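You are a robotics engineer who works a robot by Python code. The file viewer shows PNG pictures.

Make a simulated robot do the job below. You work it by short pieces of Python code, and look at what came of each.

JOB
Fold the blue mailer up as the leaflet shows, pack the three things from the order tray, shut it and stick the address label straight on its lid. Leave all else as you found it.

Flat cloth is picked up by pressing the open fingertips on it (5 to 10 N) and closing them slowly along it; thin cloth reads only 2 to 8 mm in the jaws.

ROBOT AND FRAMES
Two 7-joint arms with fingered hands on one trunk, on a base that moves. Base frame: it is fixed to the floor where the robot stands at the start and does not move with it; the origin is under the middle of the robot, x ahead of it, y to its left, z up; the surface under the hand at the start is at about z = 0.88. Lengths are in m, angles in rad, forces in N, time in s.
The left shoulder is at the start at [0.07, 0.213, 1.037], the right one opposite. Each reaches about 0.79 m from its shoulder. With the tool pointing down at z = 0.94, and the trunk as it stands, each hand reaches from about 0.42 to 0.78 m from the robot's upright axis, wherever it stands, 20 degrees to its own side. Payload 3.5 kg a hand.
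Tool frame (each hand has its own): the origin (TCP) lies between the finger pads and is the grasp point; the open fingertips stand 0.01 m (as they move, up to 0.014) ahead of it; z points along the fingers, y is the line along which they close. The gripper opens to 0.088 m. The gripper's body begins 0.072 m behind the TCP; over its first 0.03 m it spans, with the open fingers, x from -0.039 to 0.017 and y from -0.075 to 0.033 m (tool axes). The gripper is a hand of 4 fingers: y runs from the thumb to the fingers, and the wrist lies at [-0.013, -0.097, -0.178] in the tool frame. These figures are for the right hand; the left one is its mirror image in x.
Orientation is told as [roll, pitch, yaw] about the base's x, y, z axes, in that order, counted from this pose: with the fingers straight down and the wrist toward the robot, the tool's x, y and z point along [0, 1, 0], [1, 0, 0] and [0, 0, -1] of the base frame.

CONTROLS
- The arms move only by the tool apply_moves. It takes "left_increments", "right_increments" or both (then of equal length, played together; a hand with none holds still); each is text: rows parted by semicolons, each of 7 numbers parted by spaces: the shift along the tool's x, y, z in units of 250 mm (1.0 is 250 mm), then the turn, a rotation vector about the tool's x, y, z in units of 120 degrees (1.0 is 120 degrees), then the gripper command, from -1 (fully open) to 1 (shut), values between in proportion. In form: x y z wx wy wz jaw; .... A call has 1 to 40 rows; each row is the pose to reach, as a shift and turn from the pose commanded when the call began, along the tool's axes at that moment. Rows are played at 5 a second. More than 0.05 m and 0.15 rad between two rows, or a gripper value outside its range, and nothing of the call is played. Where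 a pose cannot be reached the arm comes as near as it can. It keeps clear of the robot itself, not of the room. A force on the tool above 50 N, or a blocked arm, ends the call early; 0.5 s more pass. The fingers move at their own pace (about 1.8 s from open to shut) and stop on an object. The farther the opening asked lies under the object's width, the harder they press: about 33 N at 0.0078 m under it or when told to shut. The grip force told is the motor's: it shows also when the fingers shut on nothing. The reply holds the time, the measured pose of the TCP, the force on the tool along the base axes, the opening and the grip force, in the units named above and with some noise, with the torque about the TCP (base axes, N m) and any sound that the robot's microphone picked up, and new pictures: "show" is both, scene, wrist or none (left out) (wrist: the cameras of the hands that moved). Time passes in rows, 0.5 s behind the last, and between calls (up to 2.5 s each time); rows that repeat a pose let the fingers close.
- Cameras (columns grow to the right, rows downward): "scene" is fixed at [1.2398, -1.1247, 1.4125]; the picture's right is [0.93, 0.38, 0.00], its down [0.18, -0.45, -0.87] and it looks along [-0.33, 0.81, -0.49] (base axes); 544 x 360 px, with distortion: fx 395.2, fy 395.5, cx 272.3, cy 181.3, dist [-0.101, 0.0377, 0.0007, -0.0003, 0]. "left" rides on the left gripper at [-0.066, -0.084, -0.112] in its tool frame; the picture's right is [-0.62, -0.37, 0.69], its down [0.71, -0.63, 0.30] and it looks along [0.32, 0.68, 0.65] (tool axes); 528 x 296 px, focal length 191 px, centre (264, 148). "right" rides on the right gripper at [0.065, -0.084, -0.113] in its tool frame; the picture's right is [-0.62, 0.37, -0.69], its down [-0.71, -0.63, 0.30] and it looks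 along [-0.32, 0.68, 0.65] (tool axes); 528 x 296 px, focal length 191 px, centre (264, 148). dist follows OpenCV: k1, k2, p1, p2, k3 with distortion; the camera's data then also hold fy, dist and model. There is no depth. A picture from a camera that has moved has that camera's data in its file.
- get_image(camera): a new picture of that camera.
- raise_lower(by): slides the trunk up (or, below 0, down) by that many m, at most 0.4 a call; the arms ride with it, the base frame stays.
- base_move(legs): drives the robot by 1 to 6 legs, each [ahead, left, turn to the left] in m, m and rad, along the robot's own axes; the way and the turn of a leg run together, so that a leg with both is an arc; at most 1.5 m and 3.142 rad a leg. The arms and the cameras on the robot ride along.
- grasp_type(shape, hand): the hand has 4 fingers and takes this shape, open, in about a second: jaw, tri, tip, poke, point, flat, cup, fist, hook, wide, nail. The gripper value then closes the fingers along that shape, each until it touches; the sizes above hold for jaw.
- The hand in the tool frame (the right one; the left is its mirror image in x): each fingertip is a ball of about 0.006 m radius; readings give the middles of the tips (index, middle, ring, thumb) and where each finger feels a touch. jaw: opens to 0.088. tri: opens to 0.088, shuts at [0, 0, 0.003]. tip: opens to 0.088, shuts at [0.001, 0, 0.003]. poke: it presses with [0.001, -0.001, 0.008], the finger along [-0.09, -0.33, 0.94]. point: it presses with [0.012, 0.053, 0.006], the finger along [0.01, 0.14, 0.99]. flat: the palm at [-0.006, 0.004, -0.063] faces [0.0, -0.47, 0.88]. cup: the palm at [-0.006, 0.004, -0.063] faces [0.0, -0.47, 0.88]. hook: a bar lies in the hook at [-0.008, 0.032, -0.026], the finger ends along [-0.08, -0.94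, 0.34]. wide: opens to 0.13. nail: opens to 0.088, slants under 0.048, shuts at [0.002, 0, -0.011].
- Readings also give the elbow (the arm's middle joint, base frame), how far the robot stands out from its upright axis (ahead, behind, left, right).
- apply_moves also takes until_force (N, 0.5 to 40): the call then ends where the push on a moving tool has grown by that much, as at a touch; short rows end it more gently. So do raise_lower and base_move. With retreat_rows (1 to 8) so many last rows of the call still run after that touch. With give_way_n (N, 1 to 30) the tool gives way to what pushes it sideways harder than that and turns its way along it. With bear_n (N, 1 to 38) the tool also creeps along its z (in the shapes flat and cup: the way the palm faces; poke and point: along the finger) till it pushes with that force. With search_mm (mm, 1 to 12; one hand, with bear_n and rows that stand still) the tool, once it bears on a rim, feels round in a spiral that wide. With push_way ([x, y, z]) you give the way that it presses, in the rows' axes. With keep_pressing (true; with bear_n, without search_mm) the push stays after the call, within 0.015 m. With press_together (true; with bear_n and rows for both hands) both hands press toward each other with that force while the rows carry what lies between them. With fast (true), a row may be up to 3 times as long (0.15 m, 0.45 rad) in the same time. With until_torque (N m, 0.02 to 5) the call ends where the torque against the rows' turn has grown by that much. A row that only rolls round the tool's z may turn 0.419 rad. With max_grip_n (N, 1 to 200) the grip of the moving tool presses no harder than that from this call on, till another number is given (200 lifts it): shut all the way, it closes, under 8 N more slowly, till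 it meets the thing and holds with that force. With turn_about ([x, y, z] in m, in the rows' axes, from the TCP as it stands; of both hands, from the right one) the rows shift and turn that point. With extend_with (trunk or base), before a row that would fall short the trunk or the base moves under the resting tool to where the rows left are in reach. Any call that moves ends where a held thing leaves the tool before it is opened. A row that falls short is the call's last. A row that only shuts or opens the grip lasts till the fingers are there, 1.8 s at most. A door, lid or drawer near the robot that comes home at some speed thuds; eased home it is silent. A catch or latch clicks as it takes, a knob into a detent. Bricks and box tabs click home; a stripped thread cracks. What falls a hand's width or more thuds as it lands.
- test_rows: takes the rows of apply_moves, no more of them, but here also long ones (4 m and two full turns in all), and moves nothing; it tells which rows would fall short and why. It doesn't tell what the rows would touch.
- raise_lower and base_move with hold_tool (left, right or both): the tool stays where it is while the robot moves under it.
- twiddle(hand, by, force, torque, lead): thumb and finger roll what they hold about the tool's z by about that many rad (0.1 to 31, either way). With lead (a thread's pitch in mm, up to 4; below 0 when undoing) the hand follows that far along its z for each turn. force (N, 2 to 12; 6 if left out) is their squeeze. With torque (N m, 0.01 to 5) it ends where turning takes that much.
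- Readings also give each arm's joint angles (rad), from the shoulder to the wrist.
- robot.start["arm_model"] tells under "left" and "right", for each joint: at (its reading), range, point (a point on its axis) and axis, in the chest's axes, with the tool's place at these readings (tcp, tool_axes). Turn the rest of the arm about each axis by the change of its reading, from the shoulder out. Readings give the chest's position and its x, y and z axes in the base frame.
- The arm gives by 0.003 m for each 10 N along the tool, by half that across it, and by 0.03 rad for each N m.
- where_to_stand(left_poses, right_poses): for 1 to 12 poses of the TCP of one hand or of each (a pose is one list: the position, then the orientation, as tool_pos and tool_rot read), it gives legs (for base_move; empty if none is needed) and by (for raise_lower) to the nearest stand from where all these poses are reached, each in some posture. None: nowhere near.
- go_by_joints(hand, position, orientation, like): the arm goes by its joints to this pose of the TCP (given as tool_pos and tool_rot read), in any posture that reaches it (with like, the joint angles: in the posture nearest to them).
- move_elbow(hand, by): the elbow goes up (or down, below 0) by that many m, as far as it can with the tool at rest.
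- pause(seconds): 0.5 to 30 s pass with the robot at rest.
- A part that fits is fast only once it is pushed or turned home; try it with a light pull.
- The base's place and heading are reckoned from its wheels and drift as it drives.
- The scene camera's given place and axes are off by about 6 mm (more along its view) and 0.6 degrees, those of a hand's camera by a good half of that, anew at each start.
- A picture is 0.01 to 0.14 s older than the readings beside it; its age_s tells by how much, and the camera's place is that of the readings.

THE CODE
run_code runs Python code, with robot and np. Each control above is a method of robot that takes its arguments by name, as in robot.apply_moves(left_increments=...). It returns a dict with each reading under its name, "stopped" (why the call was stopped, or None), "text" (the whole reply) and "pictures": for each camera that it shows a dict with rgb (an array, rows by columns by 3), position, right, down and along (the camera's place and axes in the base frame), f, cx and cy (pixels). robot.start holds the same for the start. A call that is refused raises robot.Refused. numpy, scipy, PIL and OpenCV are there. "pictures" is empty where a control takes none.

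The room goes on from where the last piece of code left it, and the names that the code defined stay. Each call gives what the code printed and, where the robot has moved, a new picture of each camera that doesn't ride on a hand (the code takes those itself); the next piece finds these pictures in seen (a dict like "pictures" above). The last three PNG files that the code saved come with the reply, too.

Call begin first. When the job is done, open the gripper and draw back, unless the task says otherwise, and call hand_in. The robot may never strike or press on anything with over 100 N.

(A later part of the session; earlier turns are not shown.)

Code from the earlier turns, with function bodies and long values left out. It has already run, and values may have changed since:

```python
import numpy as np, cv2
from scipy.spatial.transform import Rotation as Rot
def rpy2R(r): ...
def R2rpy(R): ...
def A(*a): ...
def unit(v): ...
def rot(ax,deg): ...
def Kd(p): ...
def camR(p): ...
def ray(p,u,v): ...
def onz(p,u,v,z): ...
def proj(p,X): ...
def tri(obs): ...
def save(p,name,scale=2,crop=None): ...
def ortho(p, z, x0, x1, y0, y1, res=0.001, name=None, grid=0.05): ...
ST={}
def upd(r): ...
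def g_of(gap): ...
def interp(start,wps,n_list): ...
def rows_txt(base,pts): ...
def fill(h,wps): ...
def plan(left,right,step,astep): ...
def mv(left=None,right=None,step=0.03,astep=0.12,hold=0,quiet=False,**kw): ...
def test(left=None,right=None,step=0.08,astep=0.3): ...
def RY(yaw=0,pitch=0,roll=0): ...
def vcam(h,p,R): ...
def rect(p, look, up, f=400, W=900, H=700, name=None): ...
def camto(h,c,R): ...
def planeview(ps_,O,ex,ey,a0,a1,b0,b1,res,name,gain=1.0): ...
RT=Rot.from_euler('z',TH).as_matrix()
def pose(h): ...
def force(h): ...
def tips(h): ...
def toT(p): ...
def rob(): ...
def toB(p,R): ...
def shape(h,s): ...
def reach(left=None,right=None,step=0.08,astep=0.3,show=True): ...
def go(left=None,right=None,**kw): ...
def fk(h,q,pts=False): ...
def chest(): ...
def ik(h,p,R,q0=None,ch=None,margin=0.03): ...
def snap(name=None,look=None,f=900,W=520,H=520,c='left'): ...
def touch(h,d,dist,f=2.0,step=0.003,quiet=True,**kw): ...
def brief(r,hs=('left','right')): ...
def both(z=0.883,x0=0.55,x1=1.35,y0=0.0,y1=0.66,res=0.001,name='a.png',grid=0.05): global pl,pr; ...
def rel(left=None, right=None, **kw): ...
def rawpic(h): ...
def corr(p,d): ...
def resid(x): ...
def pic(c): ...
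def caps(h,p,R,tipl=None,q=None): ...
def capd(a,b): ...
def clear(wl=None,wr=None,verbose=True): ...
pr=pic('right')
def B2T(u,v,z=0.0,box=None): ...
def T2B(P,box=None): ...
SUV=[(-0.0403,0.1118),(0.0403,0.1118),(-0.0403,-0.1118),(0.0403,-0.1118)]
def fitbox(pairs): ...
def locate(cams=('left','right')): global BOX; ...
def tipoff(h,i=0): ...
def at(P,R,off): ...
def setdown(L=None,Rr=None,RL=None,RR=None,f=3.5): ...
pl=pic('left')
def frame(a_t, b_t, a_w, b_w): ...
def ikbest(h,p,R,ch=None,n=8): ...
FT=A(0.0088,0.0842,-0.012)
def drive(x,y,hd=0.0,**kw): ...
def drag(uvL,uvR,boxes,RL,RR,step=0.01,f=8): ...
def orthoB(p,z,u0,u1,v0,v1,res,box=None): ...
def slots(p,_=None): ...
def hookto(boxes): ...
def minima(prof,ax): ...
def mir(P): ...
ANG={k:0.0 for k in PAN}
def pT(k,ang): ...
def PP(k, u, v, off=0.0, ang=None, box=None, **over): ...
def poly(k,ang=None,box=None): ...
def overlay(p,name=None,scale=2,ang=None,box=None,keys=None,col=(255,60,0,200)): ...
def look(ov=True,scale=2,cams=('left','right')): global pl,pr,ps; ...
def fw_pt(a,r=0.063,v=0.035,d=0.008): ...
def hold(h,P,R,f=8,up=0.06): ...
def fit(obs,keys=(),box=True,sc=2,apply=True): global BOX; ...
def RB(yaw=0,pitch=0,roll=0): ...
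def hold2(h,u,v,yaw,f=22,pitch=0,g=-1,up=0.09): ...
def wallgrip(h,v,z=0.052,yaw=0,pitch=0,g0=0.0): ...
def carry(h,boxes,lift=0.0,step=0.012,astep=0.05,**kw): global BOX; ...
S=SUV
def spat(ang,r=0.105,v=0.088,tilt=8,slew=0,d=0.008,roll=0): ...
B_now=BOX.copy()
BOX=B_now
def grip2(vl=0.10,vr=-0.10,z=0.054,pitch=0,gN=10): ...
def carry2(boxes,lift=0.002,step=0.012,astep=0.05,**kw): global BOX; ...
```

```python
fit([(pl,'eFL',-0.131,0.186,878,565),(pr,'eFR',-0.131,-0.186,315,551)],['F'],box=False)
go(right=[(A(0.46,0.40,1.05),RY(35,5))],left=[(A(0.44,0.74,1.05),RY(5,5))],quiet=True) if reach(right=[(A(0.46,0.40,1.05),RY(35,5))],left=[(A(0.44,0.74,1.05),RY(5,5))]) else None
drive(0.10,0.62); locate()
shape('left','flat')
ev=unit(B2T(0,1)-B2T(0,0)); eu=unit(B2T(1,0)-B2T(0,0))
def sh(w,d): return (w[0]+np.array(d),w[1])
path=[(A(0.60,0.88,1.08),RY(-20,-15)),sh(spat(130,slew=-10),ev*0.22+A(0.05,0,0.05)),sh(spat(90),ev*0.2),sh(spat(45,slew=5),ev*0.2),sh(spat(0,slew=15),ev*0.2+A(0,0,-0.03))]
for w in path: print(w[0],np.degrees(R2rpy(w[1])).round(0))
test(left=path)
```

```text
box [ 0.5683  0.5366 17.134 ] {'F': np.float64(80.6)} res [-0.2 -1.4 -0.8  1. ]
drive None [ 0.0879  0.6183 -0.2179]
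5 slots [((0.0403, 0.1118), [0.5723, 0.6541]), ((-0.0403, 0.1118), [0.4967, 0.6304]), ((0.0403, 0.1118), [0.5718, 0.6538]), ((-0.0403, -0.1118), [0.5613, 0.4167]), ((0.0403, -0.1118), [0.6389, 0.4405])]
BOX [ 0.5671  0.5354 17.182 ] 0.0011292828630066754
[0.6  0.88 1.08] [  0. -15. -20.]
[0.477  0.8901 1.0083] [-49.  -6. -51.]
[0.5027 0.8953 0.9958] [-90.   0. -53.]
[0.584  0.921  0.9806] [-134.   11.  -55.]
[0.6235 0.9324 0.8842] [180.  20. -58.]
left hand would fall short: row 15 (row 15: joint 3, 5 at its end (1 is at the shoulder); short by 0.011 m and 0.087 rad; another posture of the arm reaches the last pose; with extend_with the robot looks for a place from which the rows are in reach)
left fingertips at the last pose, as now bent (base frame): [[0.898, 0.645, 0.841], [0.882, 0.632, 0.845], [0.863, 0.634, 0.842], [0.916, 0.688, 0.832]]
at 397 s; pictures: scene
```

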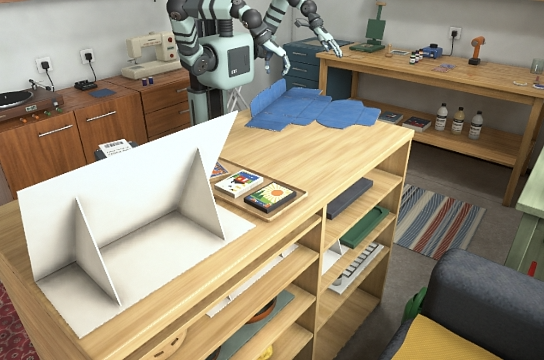

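```python
hold2('right',-0.015,-0.03,72,f=24,up=0.10)
def sp(a,**k):
    return spat(a,**{**dict(slew=np.interp(a,[0,45,90,130],[12,5,0,-10]),tilt=13,roll=np.interp(a,[0,45],[4,0])),**k})
path=[(A(0.60,0.88,1.08),RY(-20,-15)),sh(sp(130),ev*0.22+A(0.05,0,0.05)),sh(sp(90),ev*0.2),sh(sp(45),ev*0.16),sh(sp(0),ev*0.125+A(0,0,-0.015))]
if reach(left=path):
    mv(left=path,hold=2); print(ST['left_joint angles'],RT.T@np.array(ST['left_elbow']),[T2B(t) for t in tips('left')])
    look()
```

```text
t=404.7 stop=None
  right p=[0.5633 0.5016 0.8913] rpy=[-1.1 -1.9 89.2] F=[-1.9 -6.4 25.1] gap=0.0780 g=0.0
  | right_touch: [-, [-0.0058, 0.0533, 0.0102], -, [0.002, -0.0554, 0.0057]]
left hand would fall short: row 7 (row 7: the arm would meet the robot's body; short by 0.011 m and 0.244 rad; another posture of the arm reaches the last pose; with extend_with the robot looks for a place from which the rows are in reach)
at 405 s; pictures: scene
```

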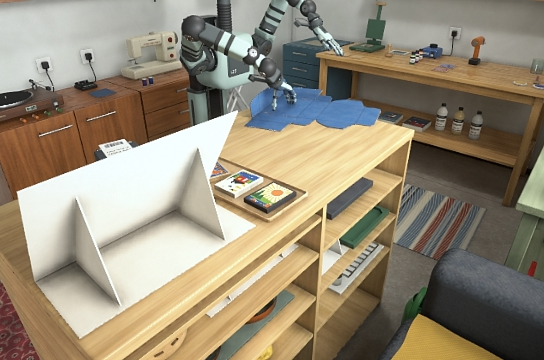

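```python
last=sh(sp(0),ev*0.125+A(0,0,-0.015))
cands=[[(A(0.62,0.88,1.08),RY(-20,-15)),sh(sp(110),ev*0.22+A(0.10,0,0.03)),sh(sp(60),ev*0.18+A(0.04,0,0)),last],
[(A(0.62,0.90,1.08),RY(-30,-25)),sh(sp(90),ev*0.22+A(0.10,0,0.03)),sh(sp(45),ev*0.16),last]]
for c in cands: print(reach(left=c))
```

```text
left hand would fall short: row 9, 10 (row 9: joint 6 at its end (1 is at the shoulder); short by 0.013 m and 0.209 rad; another posture of the arm reaches the last pose; with extend_with the robot looks for a place from which the rows are in reach)
False
left hand would fall short: row 9, 10, 11 (row 9: joint 6 at its end (1 is at the shoulder); short by 0.01 m and 0.314 rad; another posture of the arm reaches the last pose; with extend_with the robot looks for a place from which the rows are in reach)
False
at 407 s; pictures: scene
```

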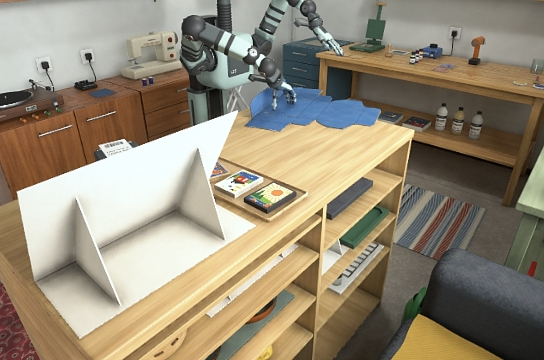

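```python
def chain(h,ws,q0=None,show=True):
    q=q0; out=[]
    for w in ws:
        q,e=ik(h,w[0],w[1],q); out.append(q)
        if show: print(round(e,4),q.round(2))
    return out
wmid=sh(sp(50),ev*0.18)
e,q=ikbest('left',*wmid); print(e,q)
qs=chain('left',[wmid,last,sp(0),sp(20),sp(45),sp(70),sp(90),sp(110),sp(130)],q)
go(left=[(A(0.60,0.90,1.08),RY(-20,-15))],quiet=True)
qa=np.array(ST['left_joint angles']); c,C=chest()
for s in np.linspace(0,1,8):
    p,R,P=fk('left',qa+(q-qa)*s,True); print((c+C@(p+R@FT)).round(2),(c+C@P[5]).round(2),(c+C@P[3]).round(2))
```

```text
0.0 [ 1.0236  0.8379  2.1223  0.8592  0.2908 -1.8674  0.2356]
0.0 [ 1.02  0.84  2.12  0.86  0.29 -1.87  0.24]
0.0022 [ 0.84  0.54  2.54  0.51  1.44 -1.53 -0.34]
0.0043 [ 1.11  0.17  2.22  0.06  1.44 -1.72 -0.49]
0.0 [ 1.16  0.25  2.07  0.25  1.18 -1.78 -0.41]
0.0 [ 1.28  0.35  1.86  0.44  0.96 -1.82 -0.45]
0.0 [ 1.41  0.51  1.75  0.79  0.93 -1.66 -0.69]
0.0 [ 1.49  0.65  1.75  1.1   0.93 -1.42 -0.85]
0.0 [ 1.56  0.79  1.78  1.46  0.93 -1.1  -0.91]
0.0 [ 1.6   0.92  1.82  1.82  0.91 -0.75 -0.92]
[0.68 0.88 1.11] [0.47 0.96 1.23] [0.24 1.08 1.17]
[0.69 0.83 1.1 ] [0.52 0.96 1.21] [0.28 1.08 1.16]
[0.69 0.79 1.08] [0.56 0.97 1.19] [0.31 1.07 1.14]
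[0.69 0.76 1.07] [0.6  0.97 1.15] [0.33 1.06 1.11]
[0.69 0.75 1.06] [0.63 0.99 1.1 ] [0.35 1.05 1.07]
[0.68 0.76 1.04] [0.65 1.01 1.04] [0.37 1.05 1.03]
[0.66 0.79 1.01] [0.66 1.03 0.96] [0.37 1.04 0.98]
[0.63 0.84 0.96] [0.64 1.07 0.87] [0.36 1.03 0.94]
at 411 s; pictures: scene
```

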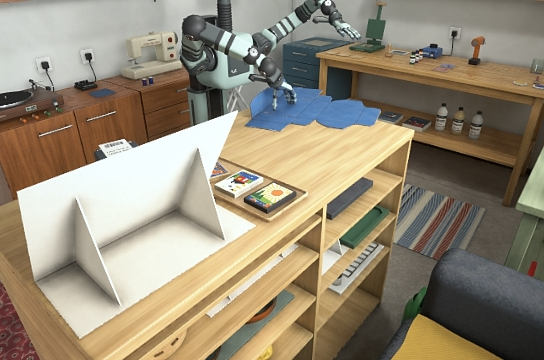

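```python
wmid=sh(sp(40),ev*0.16)
q,e=ik('left',*wmid,A(0.9,0.8,2.0,1.2,-0.5,-1.3,0.9)); print(e,q)
qs=chain('left',[last,sp(0),sp(20),sp(45),sp(70),sp(90),sp(110),sp(130)],q)
def byj(h,p,R,like=None):
    b=toB(p,R); kw={} if like is None else dict(like=[float(x) for x in like])
    r=upd(robot.go_by_joints(hand=h,position=[float(x) for x in b[:3]],orientation=[float(x) for x in b[3:]],**kw)); brief(r,[h]); print(ST[h+'_joint angles']); return r
byj('left',*wmid,q)
test(left=[last,sp(0),sp(20),sp(45),sp(70),sp(90)])
```

```text
2.1282151032927626e-06 [ 0.8027  0.7096  2.3846  0.8859 -0.2919 -1.7572  0.9231]
0.0 [ 0.44  0.66  2.54  1.14 -0.26 -1.26  1.13]
0.0 [ 0.6   0.48  2.35  1.14 -0.24 -1.05  0.99]
0.0 [ 0.79  0.45  2.25  0.93 -0.26 -1.33  0.87]
0.0 [ 1.    0.47  2.06  0.83 -0.33 -1.54  0.74]
0.0 [ 1.21  0.58  1.76  0.97 -0.52 -1.55  0.59]
0.0 [ 1.51  0.7   1.32  1.2  -0.66 -1.4   0.39]
0.0 [ 2.01  0.74  0.78  1.53 -0.55 -1.15 -0.02]
0.0 [ 2.4   0.68  0.47  1.88 -0.34 -0.83 -0.41]
Traceback (most recent call last):
  File "code65", line 8, in <module>
    byj('left',*wmid,q)
    ~~~^^^^^^^^^^^^^^^^
  File "code65", line 7, in byj
    r=upd(robot.go_by_joints(hand=h,position=[float(x) for x in b[:3]],orientation=[float(x) for x in b[3:]],**kw)); brief(r,[h]); print(ST[h+'_joint angles']); return r
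          ~~~~~~~~~~~~~~~~~~^^^^^^^^^^^^^^^^^^^^^^^^^^^^^^^^^^^^^^^^^^^^^^^^^^^^^^^^^^^^^^^^^^^^^^^^^^^^^^^^^^^^^^
Refused: it found no way there; nothing moved
at 413 s; pictures: scene
```

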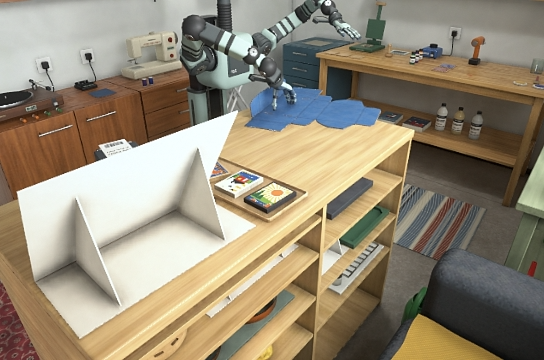

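```python
for tl,sl0,ro in [(8,15,0),(8,15,6),(6,22,4)]:
    def sp(a,**k):
        return spat(a,**{**dict(slew=np.interp(a,[0,45,90,130],[sl0,5,0,-10]),tilt=tl,roll=np.interp(a,[0,45],[ro,0])),**k})
    path=[sh(sp(130),ev*0.22+A(0.05,0,0.05)),sh(sp(90),ev*0.2),sh(sp(45),ev*0.17),sh(sp(0),ev*0.115+A(0,0,-0.012))]
    print(tl,sl0,ro,reach(left=path+[sh(sp(0),A(0,0,-0.012)),sp(20),sp(45),sp(70),sp(90)]))
```

```text
left hand would fall short: row 12, 13, 14, 15, 16, 17 (row 12: joint 3, 5 at its end (1 is at the shoulder); short by 0.005 m and 0.052 rad; another posture of the arm reaches the last pose; with extend_with the robot looks for a place from which the rows are in reach)
8 15 0 False
left hand would fall short: row 13, 14, 15, 16, 17 (row 13: joint 3, 5 at its end (1 is at the shoulder); short by 0.033 m and 0.262 rad; another posture of the arm reaches the last pose; with extend_with the robot looks for a place from which the rows are in reach)
8 15 6 False
left hand would fall short: row 12, 13, 14, 15, 16, 17, 18 (row 12: joint 3, 5 at its end (1 is at the shoulder); short by 0.025 m and 0.227 rad; another posture of the arm reaches the last pose; with extend_with the robot looks for a place from which the rows are in reach)
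6 22 4 False
at 415 s; pictures: scene
```

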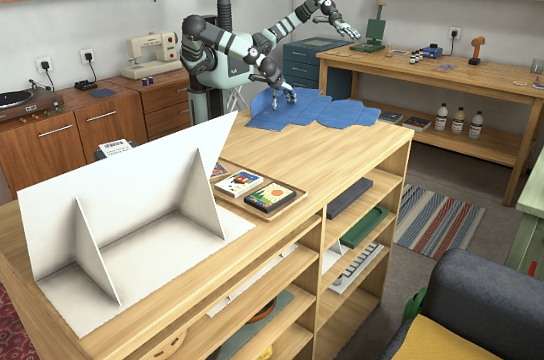

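```python
FL=np.array([[-0.0083,0.0769,-0.0166],[0.0088,0.0842,-0.012],[0.0269,0.076,-0.0139],[-0.0391,0.0438,-0.0377]])
def sp(a,r=0.10,v=0.078,amin=58,d=0.008):
    R=spat(max(a,amin),slew=np.interp(a,[58,90,130],[3,0,-10]),tilt=8)[1]
    ar=np.radians(a); w=eu*np.cos(ar)+A(0,0,np.sin(ar)); nrm=-eu*np.sin(ar)+A(0,0,np.cos(ar))
    rel_=(FL-FT)@R.T; P=B2T(0.077,v,0.001)+w*r-nrm*(d+(rel_@nrm).max())
    return at(P,R,FT)
path=[sh(sp(130),ev*0.22+A(0.05,0,0.05)),sh(sp(90),ev*0.2),sh(sp(50),ev*0.17),sh(sp(0),ev*0.13+A(0,0,-0.015))]
arc=[sh(sp(0),A(0,0,-0.015)),sp(20),sp(45),sp(70),sp(90),sp(110),sp(130)]
ok=reach(left=path+arc); print(ok)
if ok:
    mv(left=path,hold=2); print(ST['left_joint angles'],RT.T@np.array(ST['left_elbow']),np.array([T2B(t) for t in tips('left')]))
    look()
```

```text
left hand would fall short: row 11, 12, 13, 14 (row 11: joint 6 at its end (1 is at the shoulder); short by 0.035 m and 0.0 rad; another posture of the arm reaches the last pose; with extend_with the robot looks for a place from which the rows are in reach)
False
at 418 s; pictures: scene
```

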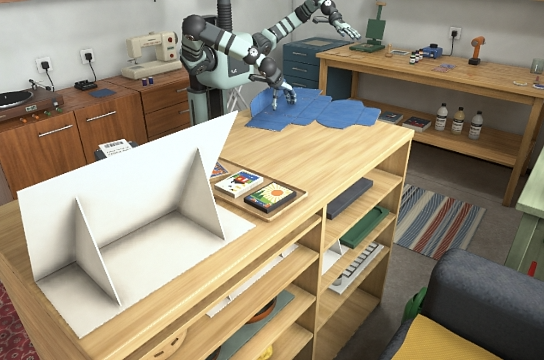

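```python
rel(right=(0,0,0.11),quiet=True,step=0.02)
go(right=[(A(0.56,0.42,1.05),RY(50,0))],quiet=True)
drive(0.15,0.63); locate(('right',))
ev=unit(B2T(0,1)-B2T(0,0)); eu=unit(B2T(1,0)-B2T(0,0))
def sp(a,r=0.10,v=0.078,amin=58,d=0.008):
    R=rot((0,0,1),np.interp(a,[0,30,60],[14,10,0]))@spat(max(a,amin),slew=np.interp(a,[58,90,130],[3,0,-10]),tilt=8)[1]
    ar=np.radians(a); w=eu*np.cos(ar)+A(0,0,np.sin(ar)); nrm=-eu*np.sin(ar)+A(0,0,np.cos(ar))
    rel_=(FL-FT)@R.T; P=B2T(0.077,v,0.001)+w*r-nrm*(d+(rel_@nrm).max())
    return at(P,R,FT)
path=[sh(sp(120),ev*0.22+A(0.07,0,0.05)),sh(sp(90),ev*0.2),sh(sp(50),ev*0.17),sh(sp(0),ev*0.13+A(0,0,-0.015))]
arc=[sh(sp(0),A(0,0,-0.015)),sp(20),sp(45),sp(70),sp(90),sp(110),sp(130)]
print(reach(left=path+arc))
for a in(0,20,45,70,90,130):
    p,R=sp(a); ar=np.radians(a); 
    def loc(X):
        b=T2B(X); return (round((b[0]-0.077)*np.cos(ar)+b[2]*np.sin(ar),3),round(b[1],3),round(-(b[0]-0.077)*np.sin(ar)+b[2]*np.cos(ar),3))
    C=caps('left',p,R); print(a,'thumb',loc(p+R@FL[3]),'mid',loc(p+R@FL[1]),'palm',loc(C['palm2'][0]),'cam',T2B(C['cam'][0]).round(3),'wrist',T2B(C['wrist'][0]).round(3))
```

```text
drive None [ 0.1578  0.6291 -0.3325]
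4 slots [((-0.0403, 0.1118), [0.4963, 0.6307]), ((0.0403, 0.1118), [0.5741, 0.655]), ((-0.0403, -0.1118), [0.5624, 0.4161]), ((0.0403, -0.1118), [0.641, 0.4401])]
BOX [ 0.5684  0.5355 17.2   ] 0.000992695601485294
True
0 thumb (np.float64(0.12), np.float64(0.134), np.float64(-0.007)) mid (np.float64(0.1), np.float64(0.078), np.float64(-0.04)) palm (np.float64(0.101), np.float64(0.161), np.float64(-0.074)) cam [ 0.193  0.284 -0.006] wrist [ 0.181  0.274 -0.088]
20 thumb (np.float64(0.133), np.float64(0.133), np.float64(-0.007)) mid (np.float64(0.1), np.float64(0.078), np.float64(-0.03)) palm (np.float64(0.093), np.float64(0.161), np.float64(-0.063)) cam [0.207 0.283 0.04 ] wrist [ 0.195  0.274 -0.042]
45 thumb (np.float64(0.144), np.float64(0.13), np.float64(-0.007)) mid (np.float64(0.101), np.float64(0.078), np.float64(-0.011)) palm (np.float64(0.087), np.float64(0.16), np.float64(-0.044)) cam [0.203 0.279 0.098] wrist [0.191 0.271 0.016]
70 thumb (np.float64(0.147), np.float64(0.126), np.float64(-0.019)) mid (np.float64(0.101), np.float64(0.078), np.float64(-0.009)) palm (np.float64(0.085), np.float64(0.159), np.float64(-0.044)) cam [0.178 0.273 0.143] wrist [0.181 0.267 0.059]
90 thumb (np.float64(0.149), np.float64(0.125), np.float64(-0.019)) mid (np.float64(0.101), np.float64(0.078), np.float64(-0.009)) palm (np.float64(0.088), np.float64(0.159), np.float64(-0.044)) cam [0.123 0.271 0.175] wrist [0.155 0.267 0.098]
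130 thumb (np.float64(0.156), np.float64(0.116), np.float64(-0.02)) mid (np.float64(0.101), np.float64(0.078), np.float64(-0.01)) palm (np.float64(0.102), np.float64(0.16), np.float64(-0.045)) cam [-0.02   0.255  0.189] wrist [0.053 0.265 0.151]
at 426 s; pictures: scene
```

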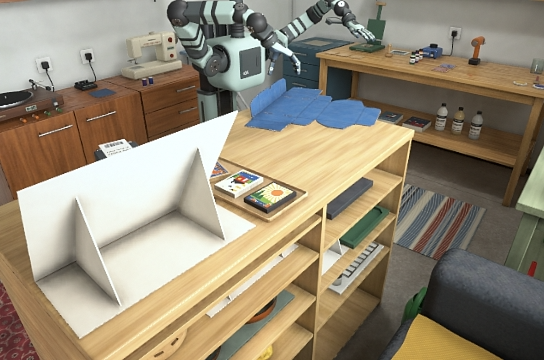

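```python
hold2('right',-0.015,-0.035,72,f=24,up=0.11)
go(left=path,hold=1)
go(left=[arc[0]],step=0.015,hold=2); print(np.array([T2B(t) for t in tips('left')]))
look()
```

```text
t=435.5 stop=None
  right p=[0.5664 0.4979 0.8904] rpy=[-0.7 -1.6 89.6] F=[-1.8 -7.5 24.2] gap=0.0776 g=0.0
  | right_touch: [-, [-0.0075, 0.053, 0.0101], -, [0.0028, -0.0539, 0.0063]]
t=441.4 stop=None
  left p=[0.6133 0.8346 0.8541] rpy=[-121.3    7.8  -40.3] F=[0.2 0.7 0.2] gap=0.0001 g=0.0
  | right_touch: [-, [-0.0072, 0.0529, 0.0093], -, [0.0032, -0.0529, 0.0066]]
t=444.2 stop=None
  left p=[0.6465 0.7102 0.8487] rpy=[-121.2    8.3  -39.9] F=[ 0.1  0.  -0.6] gap=0.0001 g=0.1
  | right_touch: [-, [-0.0062, 0.0533, 0.0087], -, [0.004, -0.053, 0.006]]
[[ 0.1881  0.0892 -0.0459]
 [ 0.1817  0.0777 -0.0615]
 [ 0.1703  0.0822 -0.0771]
 [ 0.1959  0.131  -0.0305]]
at 445 s; pictures: scene, left.png, right.png
```

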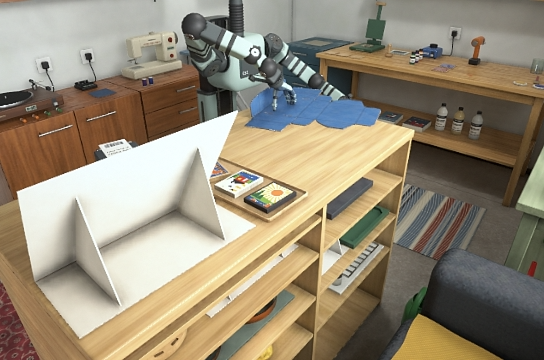

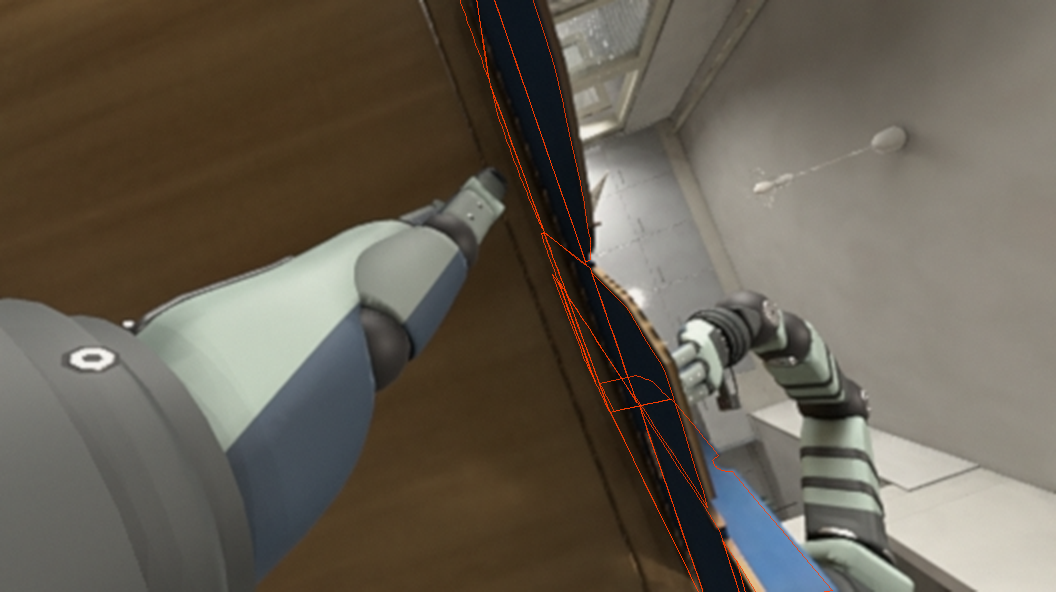

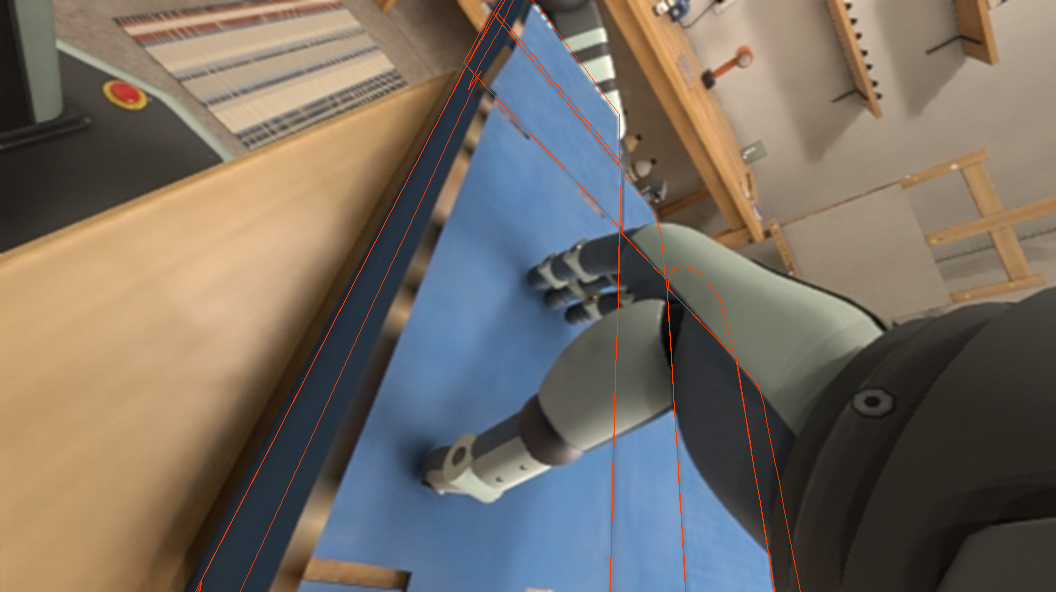

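```python
mv(left=[sp(a) for a in(0,10,20,30,40)],step=0.008,hold=3)
ANG['B']=40; overlay(pic('left'),'a.png')
mv(left=[sp(a) for a in(50,60,70)],step=0.008,hold=3)
ANG['B']=70; look(cams=('left','scene'))
```

```text
t=451.1 stop=None
  left p=[0.6426 0.7138 0.9602] rpy=[-121.1    8.2  -47.1] F=[ 2.   0.4 -1.6] gap=0.0001 g=0.0
  | left_touch: [-, -, -, [-0.0404, 0.0482, -0.0324]]
  | right_touch: [-, [-0.0066, 0.054, 0.0085], -, [0.0042, -0.0535, 0.0065]]
t=454.4 stop=None
  left p=[0.6055 0.7075 0.9927] rpy=[-109.4    5.3  -53.3] F=[ 3.3 -0.  -2. ] gap=0.0804 g=0.0
  | left_touch: [[-0.0102, 0.0775, -0.0154], [0.0088, 0.0861, -0.0107], [0.0273, 0.0792, -0.0134], -]
  | right_touch: [-, [-0.0062, 0.0526, 0.0093], -, [0.0041, -0.0523, 0.0069]]
at 455 s; pictures: scene, a.png, left.png, scene_z.png
```

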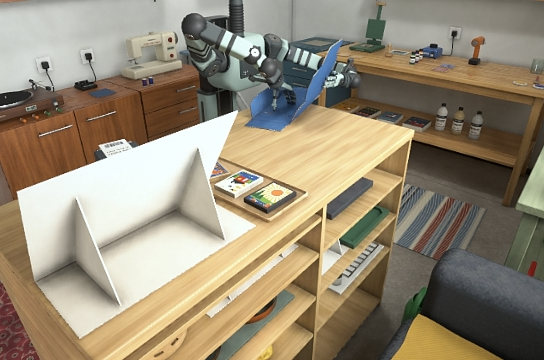

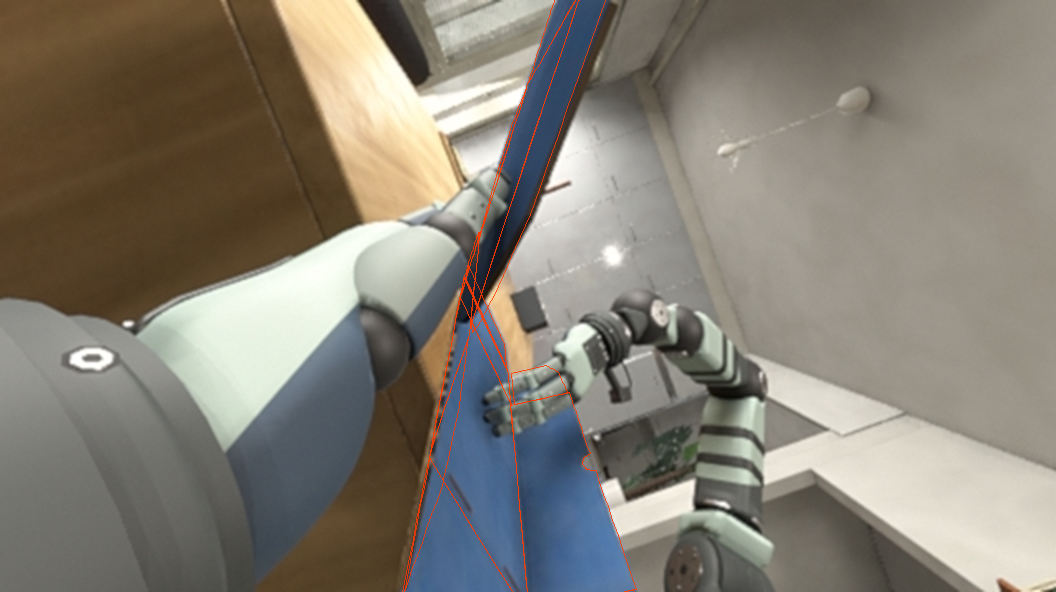

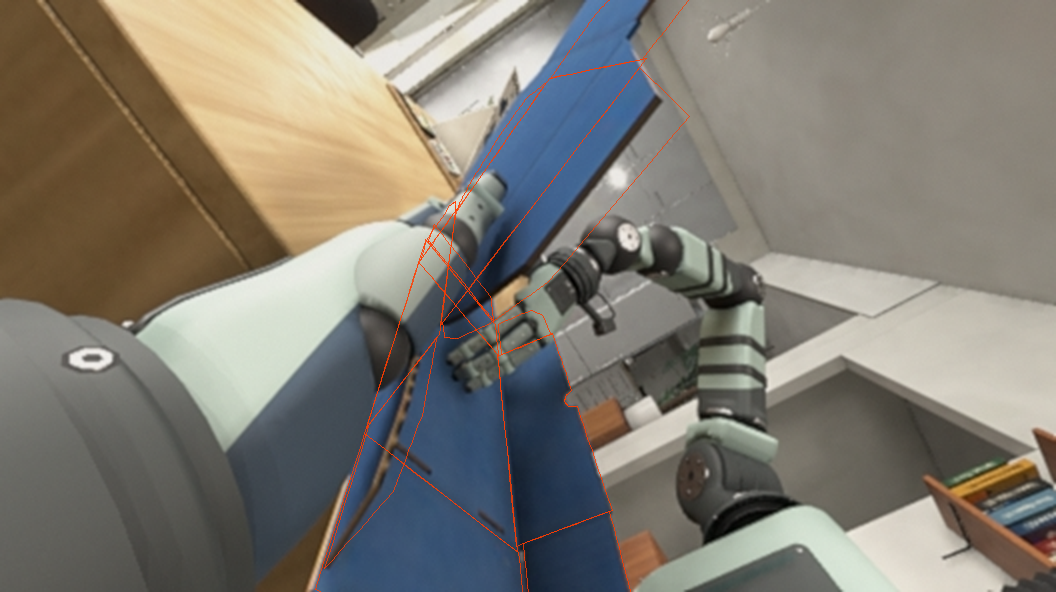

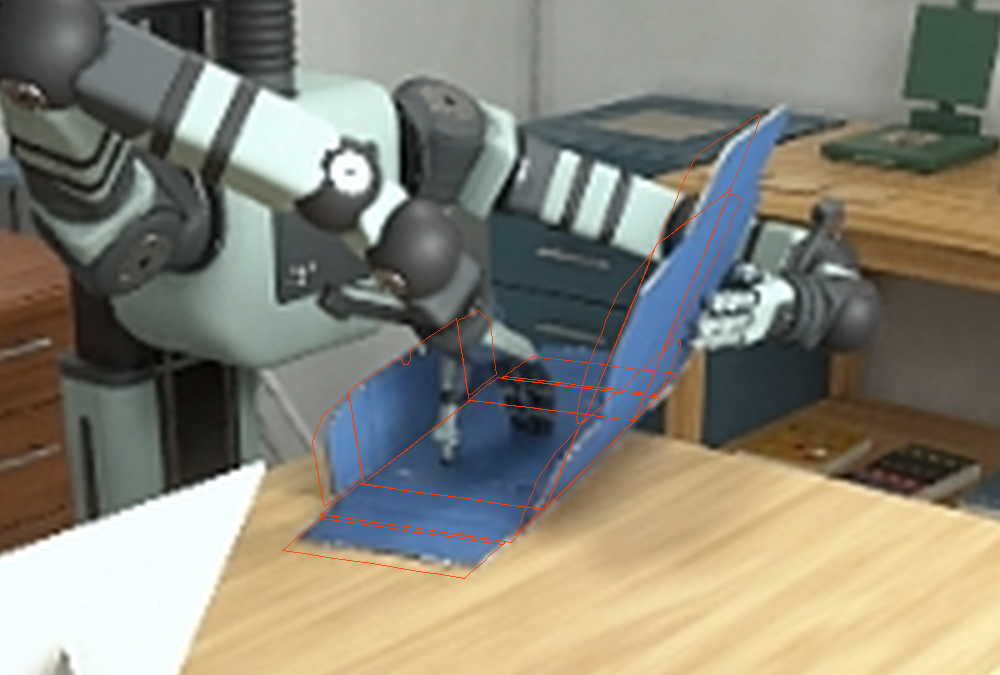

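```python
mv(left=[sp(a) for a in(78,85)],step=0.008,hold=3)
mv(left=[sp(a) for a in(70,55,42)],step=0.012,hold=3)
rel(right=(0,0,0.03),quiet=True,step=0.015)
p,R=pose('right')
go(right=[(B2T(-0.005,-0.15,0.06),R),(B2T(0.0,-0.232,0.06),RB(25,0))],quiet=True,step=0.02)
hold2('right',0.0,-0.232,22,f=30,up=0.05)
ANG['B']=50; look(cams=('left','right','scene'))
```

```text
t=459.1 stop=None
  left p=[0.5743 0.6977 0.9912] rpy=[-94.9   0.7 -52.5] F=[2.3 0.6 0.9] gap=0.0804 g=0.0
  | left_touch: [-, [0.0086, 0.0882, -0.0132], -, -]
  | right_touch: [-, [-0.0071, 0.0523, 0.0094], -, [0.0043, -0.0529, 0.007]]
t=461.8 stop=None
  left p=[0.6401 0.7136 0.964 ] rpy=[-121.2    8.2  -48.5] F=[-1.1 -0.5  0.2] gap=0.0804 g=0.1
  | right_touch: [-, [-0.0072, 0.0536, 0.0094], -, [0.0042, -0.0534, 0.0062]]
t=472.5 stop=None
  right p=[0.6362 0.3144 0.8906] rpy=[-1.3 -2.1 38.9] F=[-8.5 -8.1 31.6] gap=0.0785 g=0.0
  | right_touch: [-, [-0.0051, 0.0528, 0.0105], -, [0.0031, -0.0546, 0.0061]]
at 473 s; pictures: scene, left.png, right.png, scene_z.png
```

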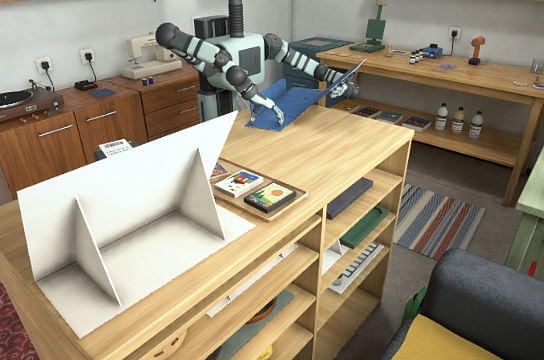

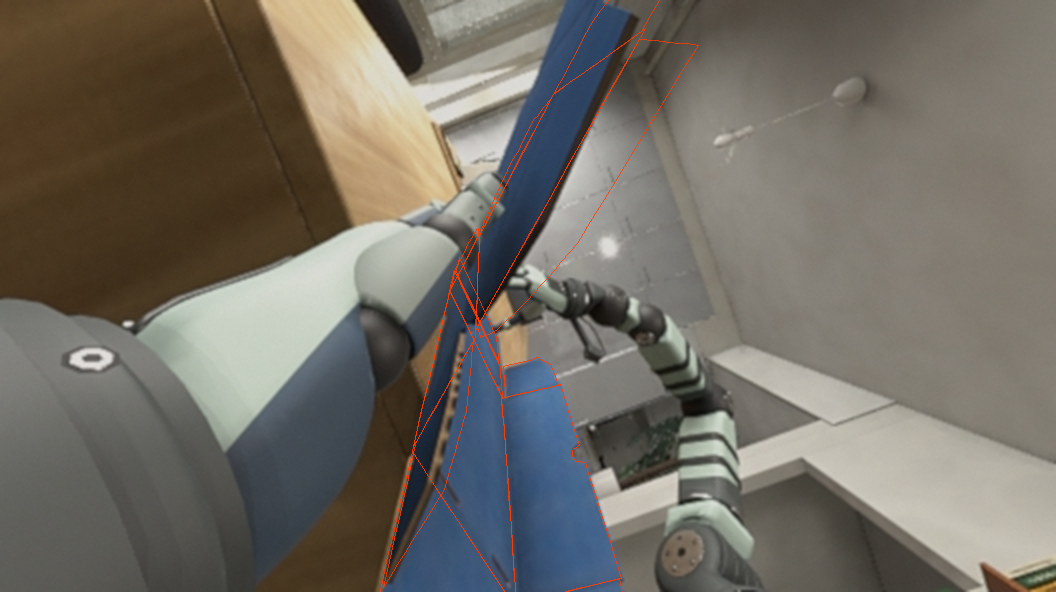

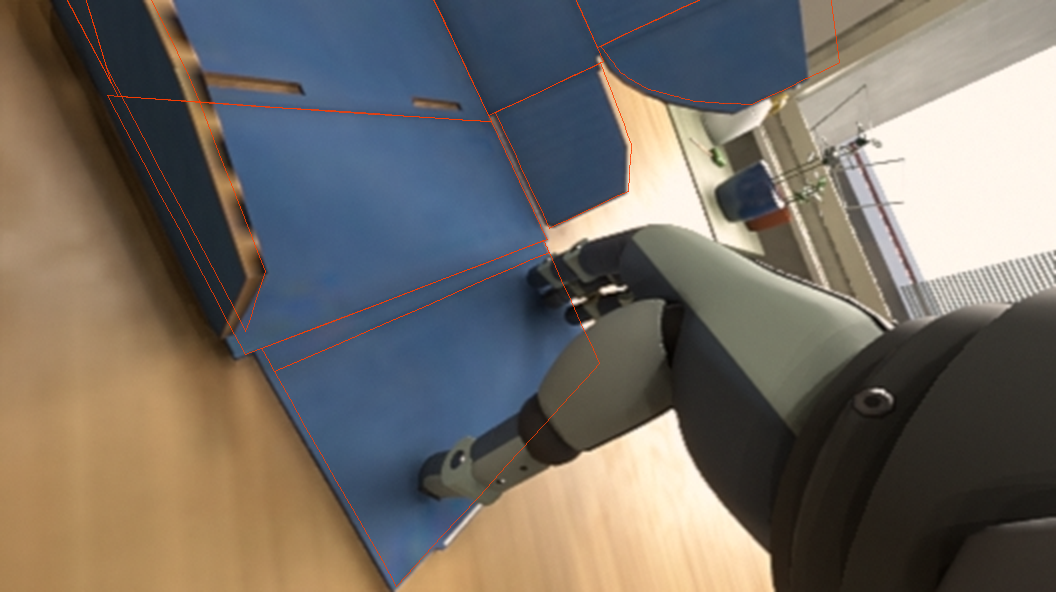

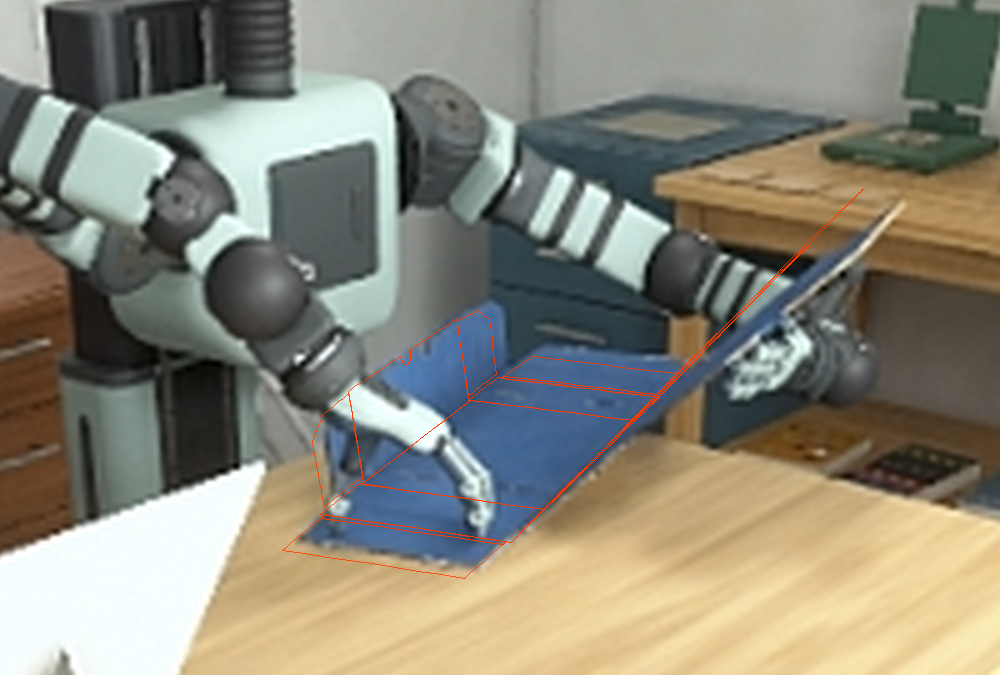

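```python
go(left=[sp(a) for a in(55,70,85,100,112)],step=0.008,hold=3)
ANG['B']=105; ANG['lid']=10; look(cams=('left','right','scene'))
```

```text
t=480.2 stop=None
  left p=[0.5281 0.6836 0.9791] rpy=[-67.6  -2.6 -52. ] F=[ 1.5  0.3 -0.2] gap=0.0003 g=0.1
  | left_touch: [[-0.0102, 0.0789, -0.0159], [0.0075, 0.0881, -0.0113], -, -]
  | right_touch: [-, [-0.0056, 0.0526, 0.0092], -, [0.0029, -0.0554, 0.0052]]
at 481 s; pictures: scene, left.png, right.png, scene_z.png
```

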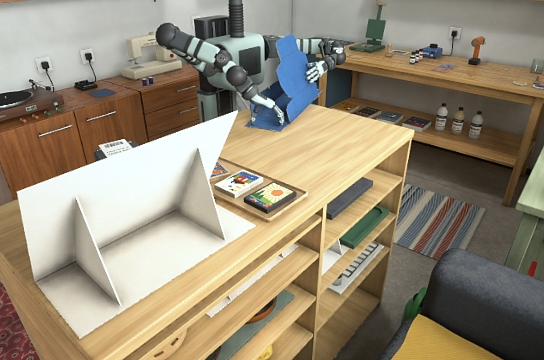

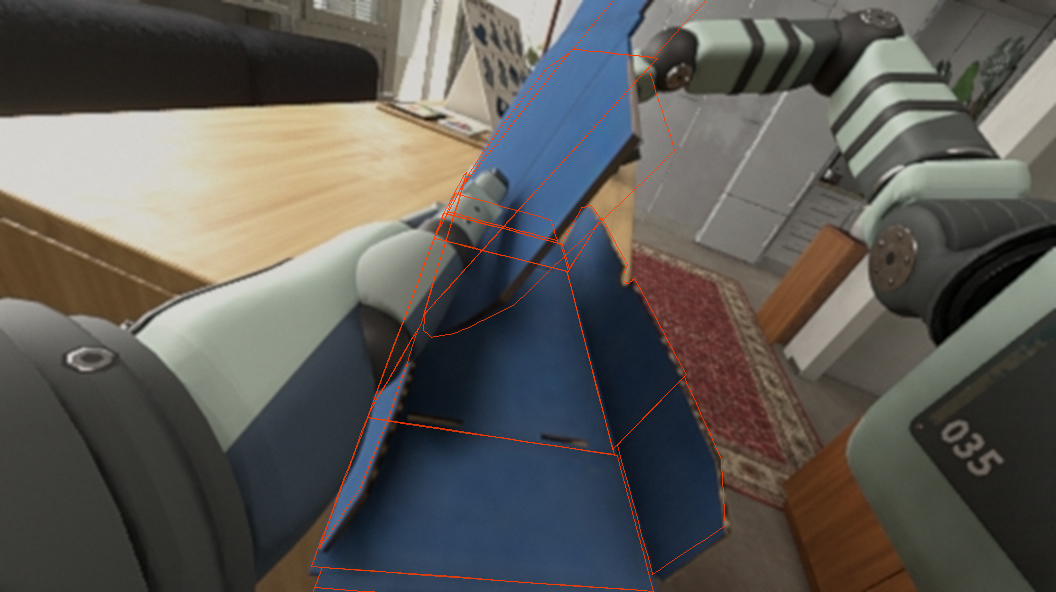

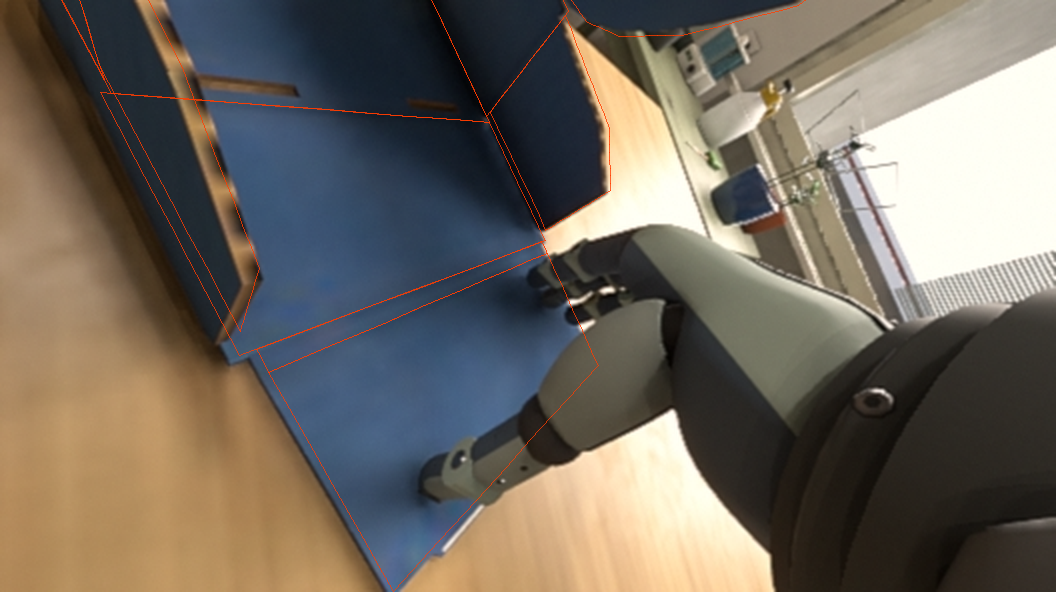

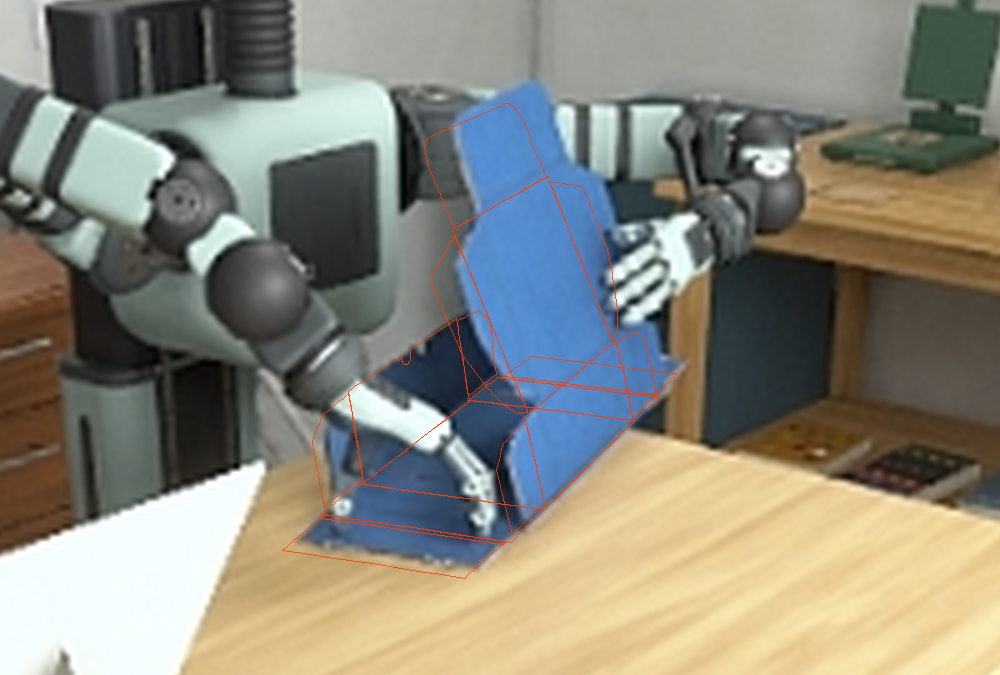

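```python
go(left=[sp(a) for a in(120,130,138,144)],step=0.006,hold=6)
ANG['B']=140; ANG['lid']=6; overlay(pic('left'),'a.png')
go(left=[sp(a) for a in(130,110,90,72)],step=0.012,hold=3)
ANG['B']=95; ANG['lid']=0; look(cams=('left','right'))
```

```text
t=487.7 stop=None
  left p=[0.4863 0.6681 0.9291] rpy=[-36.1 -10.4 -52.8] F=[1.  1.1 0.7] gap=0.0003 g=0.1
  | left_touch: [[-0.0101, 0.0794, -0.0168], [0.0087, 0.0894, -0.0131], [0.0271, 0.0793, -0.016], -]
  | right_touch: [-, [-0.0074, 0.0532, 0.0089], -, [0.003, -0.0563, 0.0058]]
t=492.6 stop=None
  left p=[0.6016 0.7033 0.9924] rpy=[-107.6    4.5  -53.3] F=[ 1.3 -0.   0.3] gap=0.0003 g=0.0
  | right_touch: [-, [-0.0077, 0.0521, 0.0084], -, [0.0028, -0.0557, 0.0061]]
at 493 s; pictures: scene, a.png, left.png, right.png
```

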